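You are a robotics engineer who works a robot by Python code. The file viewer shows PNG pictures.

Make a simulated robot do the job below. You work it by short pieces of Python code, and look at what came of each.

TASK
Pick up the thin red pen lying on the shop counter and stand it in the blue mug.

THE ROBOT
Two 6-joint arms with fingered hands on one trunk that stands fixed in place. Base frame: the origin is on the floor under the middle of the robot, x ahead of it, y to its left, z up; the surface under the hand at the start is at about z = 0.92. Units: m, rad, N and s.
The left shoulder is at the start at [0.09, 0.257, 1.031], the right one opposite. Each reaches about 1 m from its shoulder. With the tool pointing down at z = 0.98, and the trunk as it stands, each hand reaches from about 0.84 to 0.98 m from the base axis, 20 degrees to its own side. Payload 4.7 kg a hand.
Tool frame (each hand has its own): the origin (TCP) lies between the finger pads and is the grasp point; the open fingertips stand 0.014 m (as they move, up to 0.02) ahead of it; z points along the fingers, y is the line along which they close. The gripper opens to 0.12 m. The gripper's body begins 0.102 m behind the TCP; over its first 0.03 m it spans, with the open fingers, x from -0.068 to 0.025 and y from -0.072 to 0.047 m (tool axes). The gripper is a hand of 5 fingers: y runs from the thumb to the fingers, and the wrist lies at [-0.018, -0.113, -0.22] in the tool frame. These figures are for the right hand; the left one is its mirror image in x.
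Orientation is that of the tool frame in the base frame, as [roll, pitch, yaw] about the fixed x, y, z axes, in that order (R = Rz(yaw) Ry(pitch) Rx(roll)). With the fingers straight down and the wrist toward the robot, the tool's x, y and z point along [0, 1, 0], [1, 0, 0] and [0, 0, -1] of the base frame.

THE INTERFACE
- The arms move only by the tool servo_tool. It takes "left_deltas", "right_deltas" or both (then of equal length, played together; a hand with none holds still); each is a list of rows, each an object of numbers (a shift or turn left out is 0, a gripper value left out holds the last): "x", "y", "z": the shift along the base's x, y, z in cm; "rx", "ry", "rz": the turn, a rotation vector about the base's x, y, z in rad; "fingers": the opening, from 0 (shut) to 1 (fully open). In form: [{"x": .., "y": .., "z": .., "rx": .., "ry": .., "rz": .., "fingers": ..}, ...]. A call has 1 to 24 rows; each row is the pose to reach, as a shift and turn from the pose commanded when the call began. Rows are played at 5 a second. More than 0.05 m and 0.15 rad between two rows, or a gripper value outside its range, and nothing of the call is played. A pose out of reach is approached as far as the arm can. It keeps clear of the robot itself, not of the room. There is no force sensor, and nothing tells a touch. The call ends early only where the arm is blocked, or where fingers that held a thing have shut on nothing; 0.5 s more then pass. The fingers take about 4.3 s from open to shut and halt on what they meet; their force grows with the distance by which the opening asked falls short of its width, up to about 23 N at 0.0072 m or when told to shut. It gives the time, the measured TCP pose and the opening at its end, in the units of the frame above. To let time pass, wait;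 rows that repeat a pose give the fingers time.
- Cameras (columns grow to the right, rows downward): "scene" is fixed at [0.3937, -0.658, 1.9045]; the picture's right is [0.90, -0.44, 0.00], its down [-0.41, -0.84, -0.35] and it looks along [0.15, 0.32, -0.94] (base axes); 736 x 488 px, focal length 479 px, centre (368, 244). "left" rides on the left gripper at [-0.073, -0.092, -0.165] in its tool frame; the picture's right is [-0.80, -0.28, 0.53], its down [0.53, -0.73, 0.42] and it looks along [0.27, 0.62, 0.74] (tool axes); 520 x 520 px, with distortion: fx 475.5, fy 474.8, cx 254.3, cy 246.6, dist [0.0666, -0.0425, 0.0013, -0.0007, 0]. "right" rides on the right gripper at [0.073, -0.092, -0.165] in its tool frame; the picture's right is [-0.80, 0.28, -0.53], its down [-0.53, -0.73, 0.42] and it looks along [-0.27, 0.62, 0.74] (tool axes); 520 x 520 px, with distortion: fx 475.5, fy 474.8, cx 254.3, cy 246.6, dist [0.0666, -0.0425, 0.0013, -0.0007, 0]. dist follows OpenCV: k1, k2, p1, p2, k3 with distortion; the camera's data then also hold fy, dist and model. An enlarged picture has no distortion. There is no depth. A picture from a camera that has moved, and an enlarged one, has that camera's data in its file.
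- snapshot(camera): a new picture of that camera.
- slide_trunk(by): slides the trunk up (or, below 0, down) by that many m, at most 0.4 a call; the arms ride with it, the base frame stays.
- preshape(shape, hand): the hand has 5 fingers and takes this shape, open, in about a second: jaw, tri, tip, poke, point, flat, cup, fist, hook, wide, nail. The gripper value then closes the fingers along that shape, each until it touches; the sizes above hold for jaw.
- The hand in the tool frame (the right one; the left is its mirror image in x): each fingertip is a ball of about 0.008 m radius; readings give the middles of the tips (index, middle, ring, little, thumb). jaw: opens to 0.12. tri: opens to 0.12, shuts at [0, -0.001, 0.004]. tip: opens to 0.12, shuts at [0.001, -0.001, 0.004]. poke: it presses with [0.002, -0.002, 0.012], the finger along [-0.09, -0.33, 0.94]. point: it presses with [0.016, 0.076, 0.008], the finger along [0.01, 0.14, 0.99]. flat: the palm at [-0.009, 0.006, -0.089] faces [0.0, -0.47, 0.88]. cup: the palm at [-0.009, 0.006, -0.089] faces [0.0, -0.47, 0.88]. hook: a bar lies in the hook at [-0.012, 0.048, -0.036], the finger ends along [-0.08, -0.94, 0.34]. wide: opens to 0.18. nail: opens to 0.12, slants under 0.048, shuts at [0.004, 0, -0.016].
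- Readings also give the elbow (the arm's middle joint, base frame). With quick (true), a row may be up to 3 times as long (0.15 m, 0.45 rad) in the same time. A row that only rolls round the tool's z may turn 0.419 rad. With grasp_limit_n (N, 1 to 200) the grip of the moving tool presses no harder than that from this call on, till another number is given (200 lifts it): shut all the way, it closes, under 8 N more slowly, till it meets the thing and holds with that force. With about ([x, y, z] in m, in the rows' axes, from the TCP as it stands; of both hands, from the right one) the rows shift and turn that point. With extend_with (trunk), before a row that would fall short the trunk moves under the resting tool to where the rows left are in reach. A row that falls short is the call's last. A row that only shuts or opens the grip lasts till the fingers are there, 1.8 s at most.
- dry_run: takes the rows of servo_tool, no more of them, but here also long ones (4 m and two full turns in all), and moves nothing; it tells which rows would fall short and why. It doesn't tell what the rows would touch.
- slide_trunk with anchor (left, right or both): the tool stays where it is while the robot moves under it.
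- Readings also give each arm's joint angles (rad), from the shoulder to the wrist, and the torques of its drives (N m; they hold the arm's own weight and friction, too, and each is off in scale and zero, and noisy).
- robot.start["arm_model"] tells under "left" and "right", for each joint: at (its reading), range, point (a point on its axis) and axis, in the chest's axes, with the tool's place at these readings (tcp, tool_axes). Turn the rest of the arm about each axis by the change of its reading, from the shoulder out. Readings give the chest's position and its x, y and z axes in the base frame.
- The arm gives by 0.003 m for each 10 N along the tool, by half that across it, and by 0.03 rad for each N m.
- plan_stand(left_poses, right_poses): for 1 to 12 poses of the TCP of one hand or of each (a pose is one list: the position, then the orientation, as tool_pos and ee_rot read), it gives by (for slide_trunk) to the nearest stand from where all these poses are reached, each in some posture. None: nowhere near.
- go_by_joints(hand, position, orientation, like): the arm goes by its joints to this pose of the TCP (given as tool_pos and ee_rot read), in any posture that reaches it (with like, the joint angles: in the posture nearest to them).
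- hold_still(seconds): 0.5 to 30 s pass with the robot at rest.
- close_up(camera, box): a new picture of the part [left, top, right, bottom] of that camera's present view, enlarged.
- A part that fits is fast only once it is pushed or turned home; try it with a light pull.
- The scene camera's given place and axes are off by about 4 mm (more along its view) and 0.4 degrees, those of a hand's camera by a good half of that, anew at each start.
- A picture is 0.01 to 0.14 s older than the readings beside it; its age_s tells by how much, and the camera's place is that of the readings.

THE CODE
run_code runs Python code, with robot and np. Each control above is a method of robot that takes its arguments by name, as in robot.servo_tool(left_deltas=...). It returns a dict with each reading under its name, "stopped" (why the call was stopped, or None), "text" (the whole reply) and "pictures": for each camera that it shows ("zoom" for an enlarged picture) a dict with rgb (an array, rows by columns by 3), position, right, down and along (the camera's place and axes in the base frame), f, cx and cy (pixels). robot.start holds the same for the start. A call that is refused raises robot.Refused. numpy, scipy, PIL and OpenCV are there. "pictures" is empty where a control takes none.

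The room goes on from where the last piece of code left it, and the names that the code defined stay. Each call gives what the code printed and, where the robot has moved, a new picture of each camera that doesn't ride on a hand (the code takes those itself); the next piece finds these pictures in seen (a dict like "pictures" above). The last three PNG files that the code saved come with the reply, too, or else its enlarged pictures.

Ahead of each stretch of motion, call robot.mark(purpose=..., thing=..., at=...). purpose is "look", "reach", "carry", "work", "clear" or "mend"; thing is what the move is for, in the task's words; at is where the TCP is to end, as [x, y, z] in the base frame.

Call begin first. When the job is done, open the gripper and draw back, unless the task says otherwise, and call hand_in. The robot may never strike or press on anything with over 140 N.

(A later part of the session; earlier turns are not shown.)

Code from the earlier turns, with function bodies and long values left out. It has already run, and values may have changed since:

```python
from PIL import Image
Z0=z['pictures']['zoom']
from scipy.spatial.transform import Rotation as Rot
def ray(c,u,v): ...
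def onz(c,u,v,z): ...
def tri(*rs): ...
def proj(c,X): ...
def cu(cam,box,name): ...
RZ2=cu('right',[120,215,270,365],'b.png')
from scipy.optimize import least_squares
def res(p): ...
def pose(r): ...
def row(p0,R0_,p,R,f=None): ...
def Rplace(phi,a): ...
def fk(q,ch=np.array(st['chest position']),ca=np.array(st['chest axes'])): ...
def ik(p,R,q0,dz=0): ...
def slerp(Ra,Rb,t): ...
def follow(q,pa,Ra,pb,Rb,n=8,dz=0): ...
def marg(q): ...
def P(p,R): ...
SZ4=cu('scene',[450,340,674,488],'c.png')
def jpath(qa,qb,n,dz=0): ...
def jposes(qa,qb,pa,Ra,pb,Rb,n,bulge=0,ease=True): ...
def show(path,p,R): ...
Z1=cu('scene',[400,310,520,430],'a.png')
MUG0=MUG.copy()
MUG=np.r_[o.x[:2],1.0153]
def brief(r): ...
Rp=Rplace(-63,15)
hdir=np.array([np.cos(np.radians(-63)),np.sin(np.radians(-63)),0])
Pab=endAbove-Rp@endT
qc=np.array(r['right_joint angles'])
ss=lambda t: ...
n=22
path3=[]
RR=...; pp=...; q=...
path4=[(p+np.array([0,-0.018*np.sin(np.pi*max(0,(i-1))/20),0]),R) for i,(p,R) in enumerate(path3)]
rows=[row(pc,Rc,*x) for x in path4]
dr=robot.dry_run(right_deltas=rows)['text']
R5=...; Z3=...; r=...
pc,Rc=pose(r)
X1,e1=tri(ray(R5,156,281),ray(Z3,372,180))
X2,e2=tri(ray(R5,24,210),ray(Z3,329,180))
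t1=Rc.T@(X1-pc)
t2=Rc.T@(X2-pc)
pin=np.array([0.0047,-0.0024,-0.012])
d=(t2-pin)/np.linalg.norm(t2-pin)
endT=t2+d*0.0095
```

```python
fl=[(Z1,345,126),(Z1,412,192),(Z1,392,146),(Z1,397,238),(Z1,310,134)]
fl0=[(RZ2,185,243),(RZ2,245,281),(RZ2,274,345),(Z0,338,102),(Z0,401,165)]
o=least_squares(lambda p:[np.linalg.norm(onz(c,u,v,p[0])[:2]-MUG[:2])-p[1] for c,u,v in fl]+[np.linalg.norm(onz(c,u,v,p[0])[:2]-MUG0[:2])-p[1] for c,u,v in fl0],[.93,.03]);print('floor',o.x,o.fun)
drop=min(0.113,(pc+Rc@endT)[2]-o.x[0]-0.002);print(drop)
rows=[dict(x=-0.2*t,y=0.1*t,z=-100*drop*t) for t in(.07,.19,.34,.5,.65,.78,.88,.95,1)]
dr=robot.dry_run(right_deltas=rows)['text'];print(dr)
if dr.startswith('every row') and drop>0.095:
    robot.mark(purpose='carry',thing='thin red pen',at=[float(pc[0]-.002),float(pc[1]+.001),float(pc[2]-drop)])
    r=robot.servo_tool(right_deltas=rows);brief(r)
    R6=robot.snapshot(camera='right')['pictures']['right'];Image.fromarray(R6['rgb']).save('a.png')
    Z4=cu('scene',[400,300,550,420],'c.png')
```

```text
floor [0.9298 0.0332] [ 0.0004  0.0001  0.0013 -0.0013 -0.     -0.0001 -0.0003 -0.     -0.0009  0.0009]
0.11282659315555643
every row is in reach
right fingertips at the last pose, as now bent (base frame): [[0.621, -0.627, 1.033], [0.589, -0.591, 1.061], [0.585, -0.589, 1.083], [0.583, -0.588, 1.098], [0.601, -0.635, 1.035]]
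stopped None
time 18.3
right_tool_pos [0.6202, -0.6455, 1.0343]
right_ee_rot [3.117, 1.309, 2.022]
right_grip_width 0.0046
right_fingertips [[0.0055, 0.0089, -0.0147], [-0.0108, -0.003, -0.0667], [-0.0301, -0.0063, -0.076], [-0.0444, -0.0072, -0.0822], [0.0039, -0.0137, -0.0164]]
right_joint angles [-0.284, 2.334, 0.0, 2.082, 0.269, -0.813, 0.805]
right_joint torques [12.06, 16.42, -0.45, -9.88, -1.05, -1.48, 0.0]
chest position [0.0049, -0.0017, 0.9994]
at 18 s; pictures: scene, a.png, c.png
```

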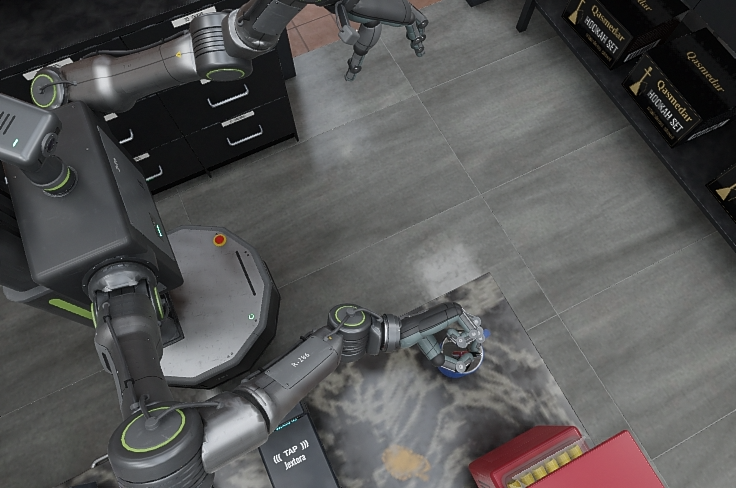

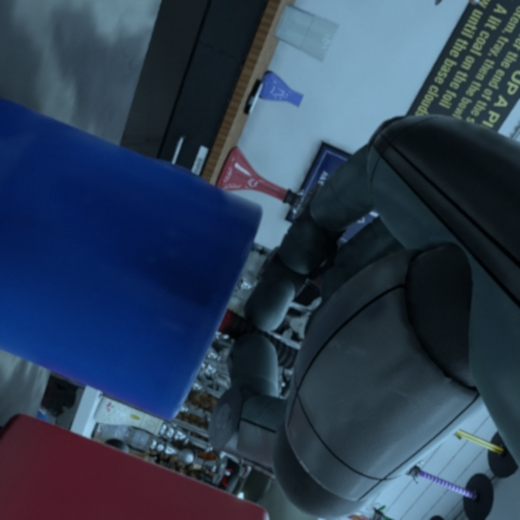

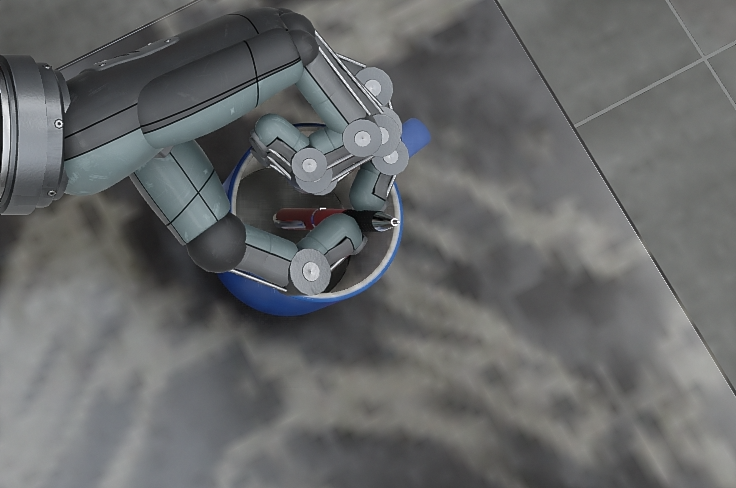

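```python
pc,Rc=pose(r)
out=[dict(x=-3.0*t,y=3.0*t,z=13*t,fingers=min(1,0.27+0.85*t)) for t in(.05,.14,.28,.45,.62,.78,.91,1)]
print(robot.dry_run(right_deltas=out)['text'])
robot.mark(purpose='clear',thing='thin red pen',at=[float(pc[0]-.03),float(pc[1]+.03),float(pc[2]+.13)])
r=robot.servo_tool(right_deltas=[dict(fingers=0.27)]);brief(r)
R6=robot.snapshot(camera='right')['pictures']['right'];Image.fromarray(R6['rgb']).save('a.png')
Z4=cu('scene',[400,300,550,420],'c.png')
```

```text
every row is in reach
right fingertips at the last pose, as now bent (base frame): [[0.591, -0.597, 1.163], [0.559, -0.561, 1.191], [0.555, -0.559, 1.213], [0.553, -0.558, 1.228], [0.571, -0.605, 1.165]]
stopped None
time 20.1
right_tool_pos [0.6202, -0.6454, 1.0344]
right_ee_rot [3.117, 1.307, 2.022]
right_grip_width 0.0327
right_fingertips [[0.0016, 0.0252, -0.0147], [-0.0103, -0.0044, -0.0557], [-0.0298, -0.0094, -0.0673], [-0.0434, -0.0092, -0.0743], [0.0019, -0.0253, -0.0175]]
right_joint angles [-0.284, 2.335, 0.0, 2.08, 0.269, -0.812, 0.805]
right_joint torques [12.31, 15.76, -0.46, -10.45, -1.03, -1.53, -0.03]
chest position [0.0048, -0.0017, 0.9994]
at 20 s; pictures: scene, a.png, c.png
```

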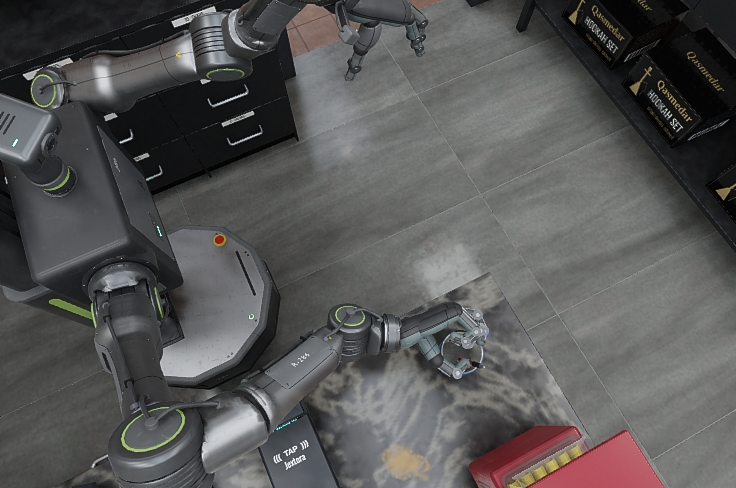

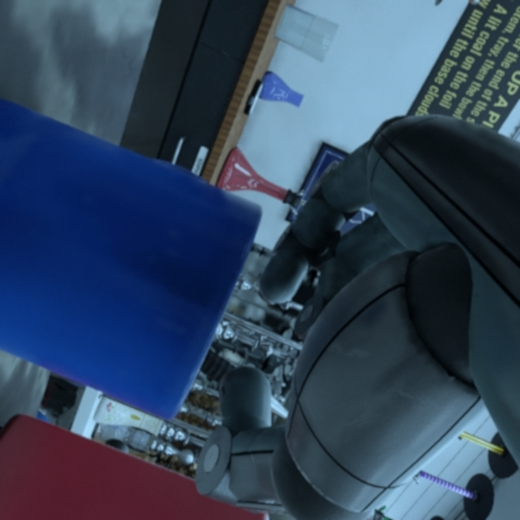

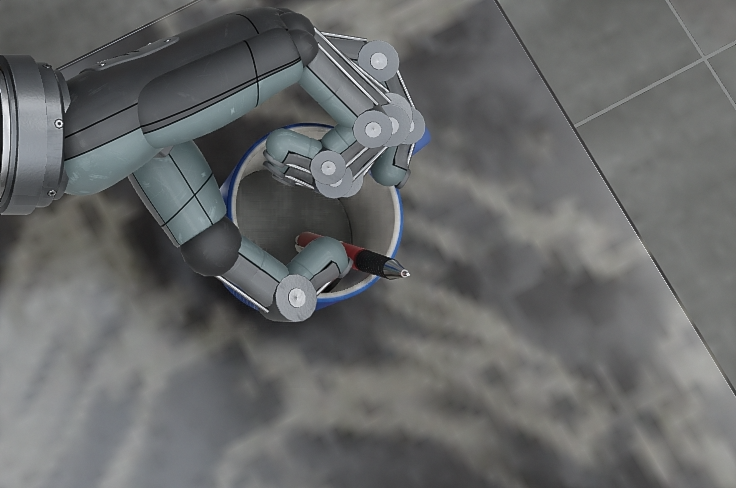

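```python
ts=(.05,.13,.24,.37,.5,.62,.73,.83,.91,.97,1)
out=[dict(x=-5.0*t,y=4.0*t,z=14*t,fingers=0.27 if t<.2 else 1.0) for t in ts]
dr=robot.dry_run(right_deltas=out)['text'];print(dr)
if dr.startswith('every row'):
    robot.mark(purpose='clear',thing='thin red pen',at=[float(pc[0]-.05),float(pc[1]+.04),float(pc[2]+.14)])
    r=robot.servo_tool(right_deltas=out);brief(r)
    Z5=cu('scene',[400,300,550,420],'c.png')
    Z6=cu('scene',[425,322,515,388],'b.png')
```

```text
every row is in reach
right fingertips at the last pose, as now bent (base frame): [[0.586, -0.58, 1.176], [0.543, -0.562, 1.199], [0.536, -0.558, 1.219], [0.535, -0.555, 1.235], [0.541, -0.601, 1.177]]
stopped None
time 23.0
right_tool_pos [0.5698, -0.6055, 1.1727]
right_ee_rot [3.117, 1.307, 2.022]
right_grip_width 0.1144
right_fingertips [[0.0, 0.067, 0.0027], [-0.0103, -0.0044, -0.0557], [-0.0282, -0.0077, -0.0663], [-0.0432, -0.0098, -0.0738], [-0.0003, -0.0693, 0.0015]]
right_joint angles [0.241, 2.239, 0.0, 2.112, 0.864, -0.911, 0.159]
right_joint torques [9.21, 17.8, -0.56, -11.86, -1.31, 0.11, -0.08]
chest position [0.0045, -0.0017, 0.9994]
at 23 s; pictures: scene, c.png, b.png
```

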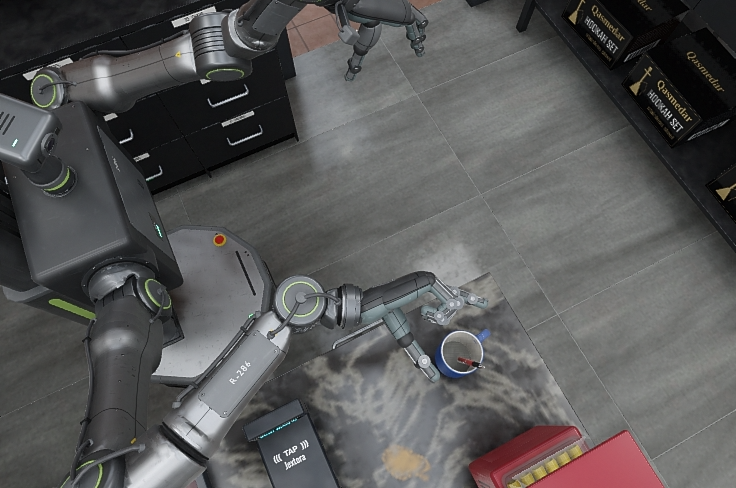

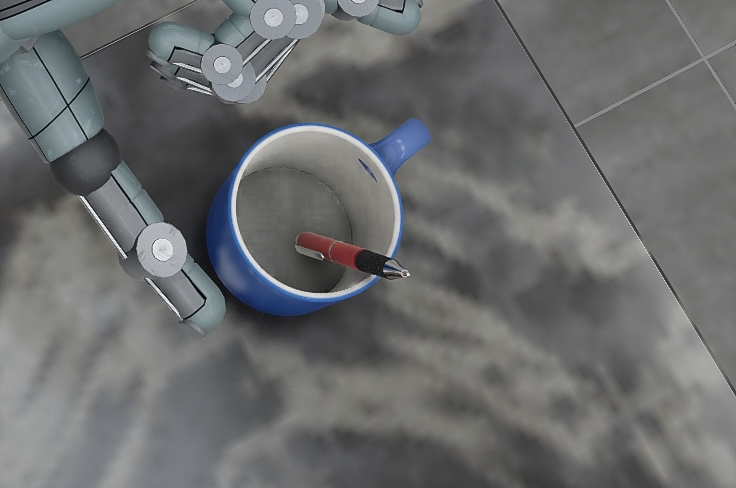

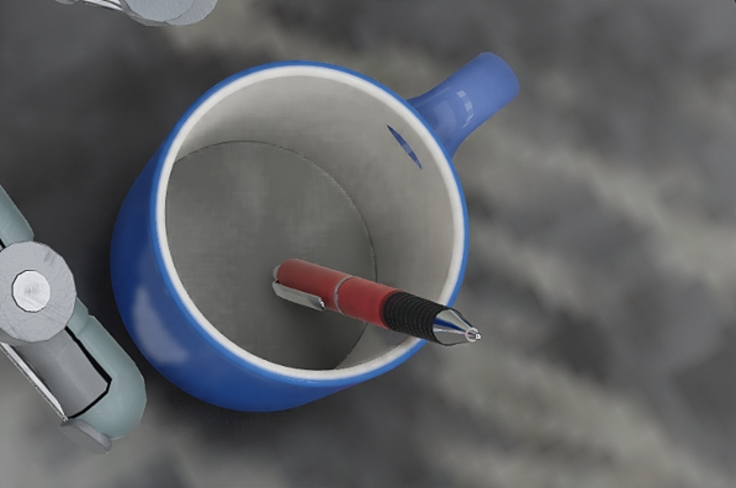

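Request:
hand_in()

```text
Handed in.
```

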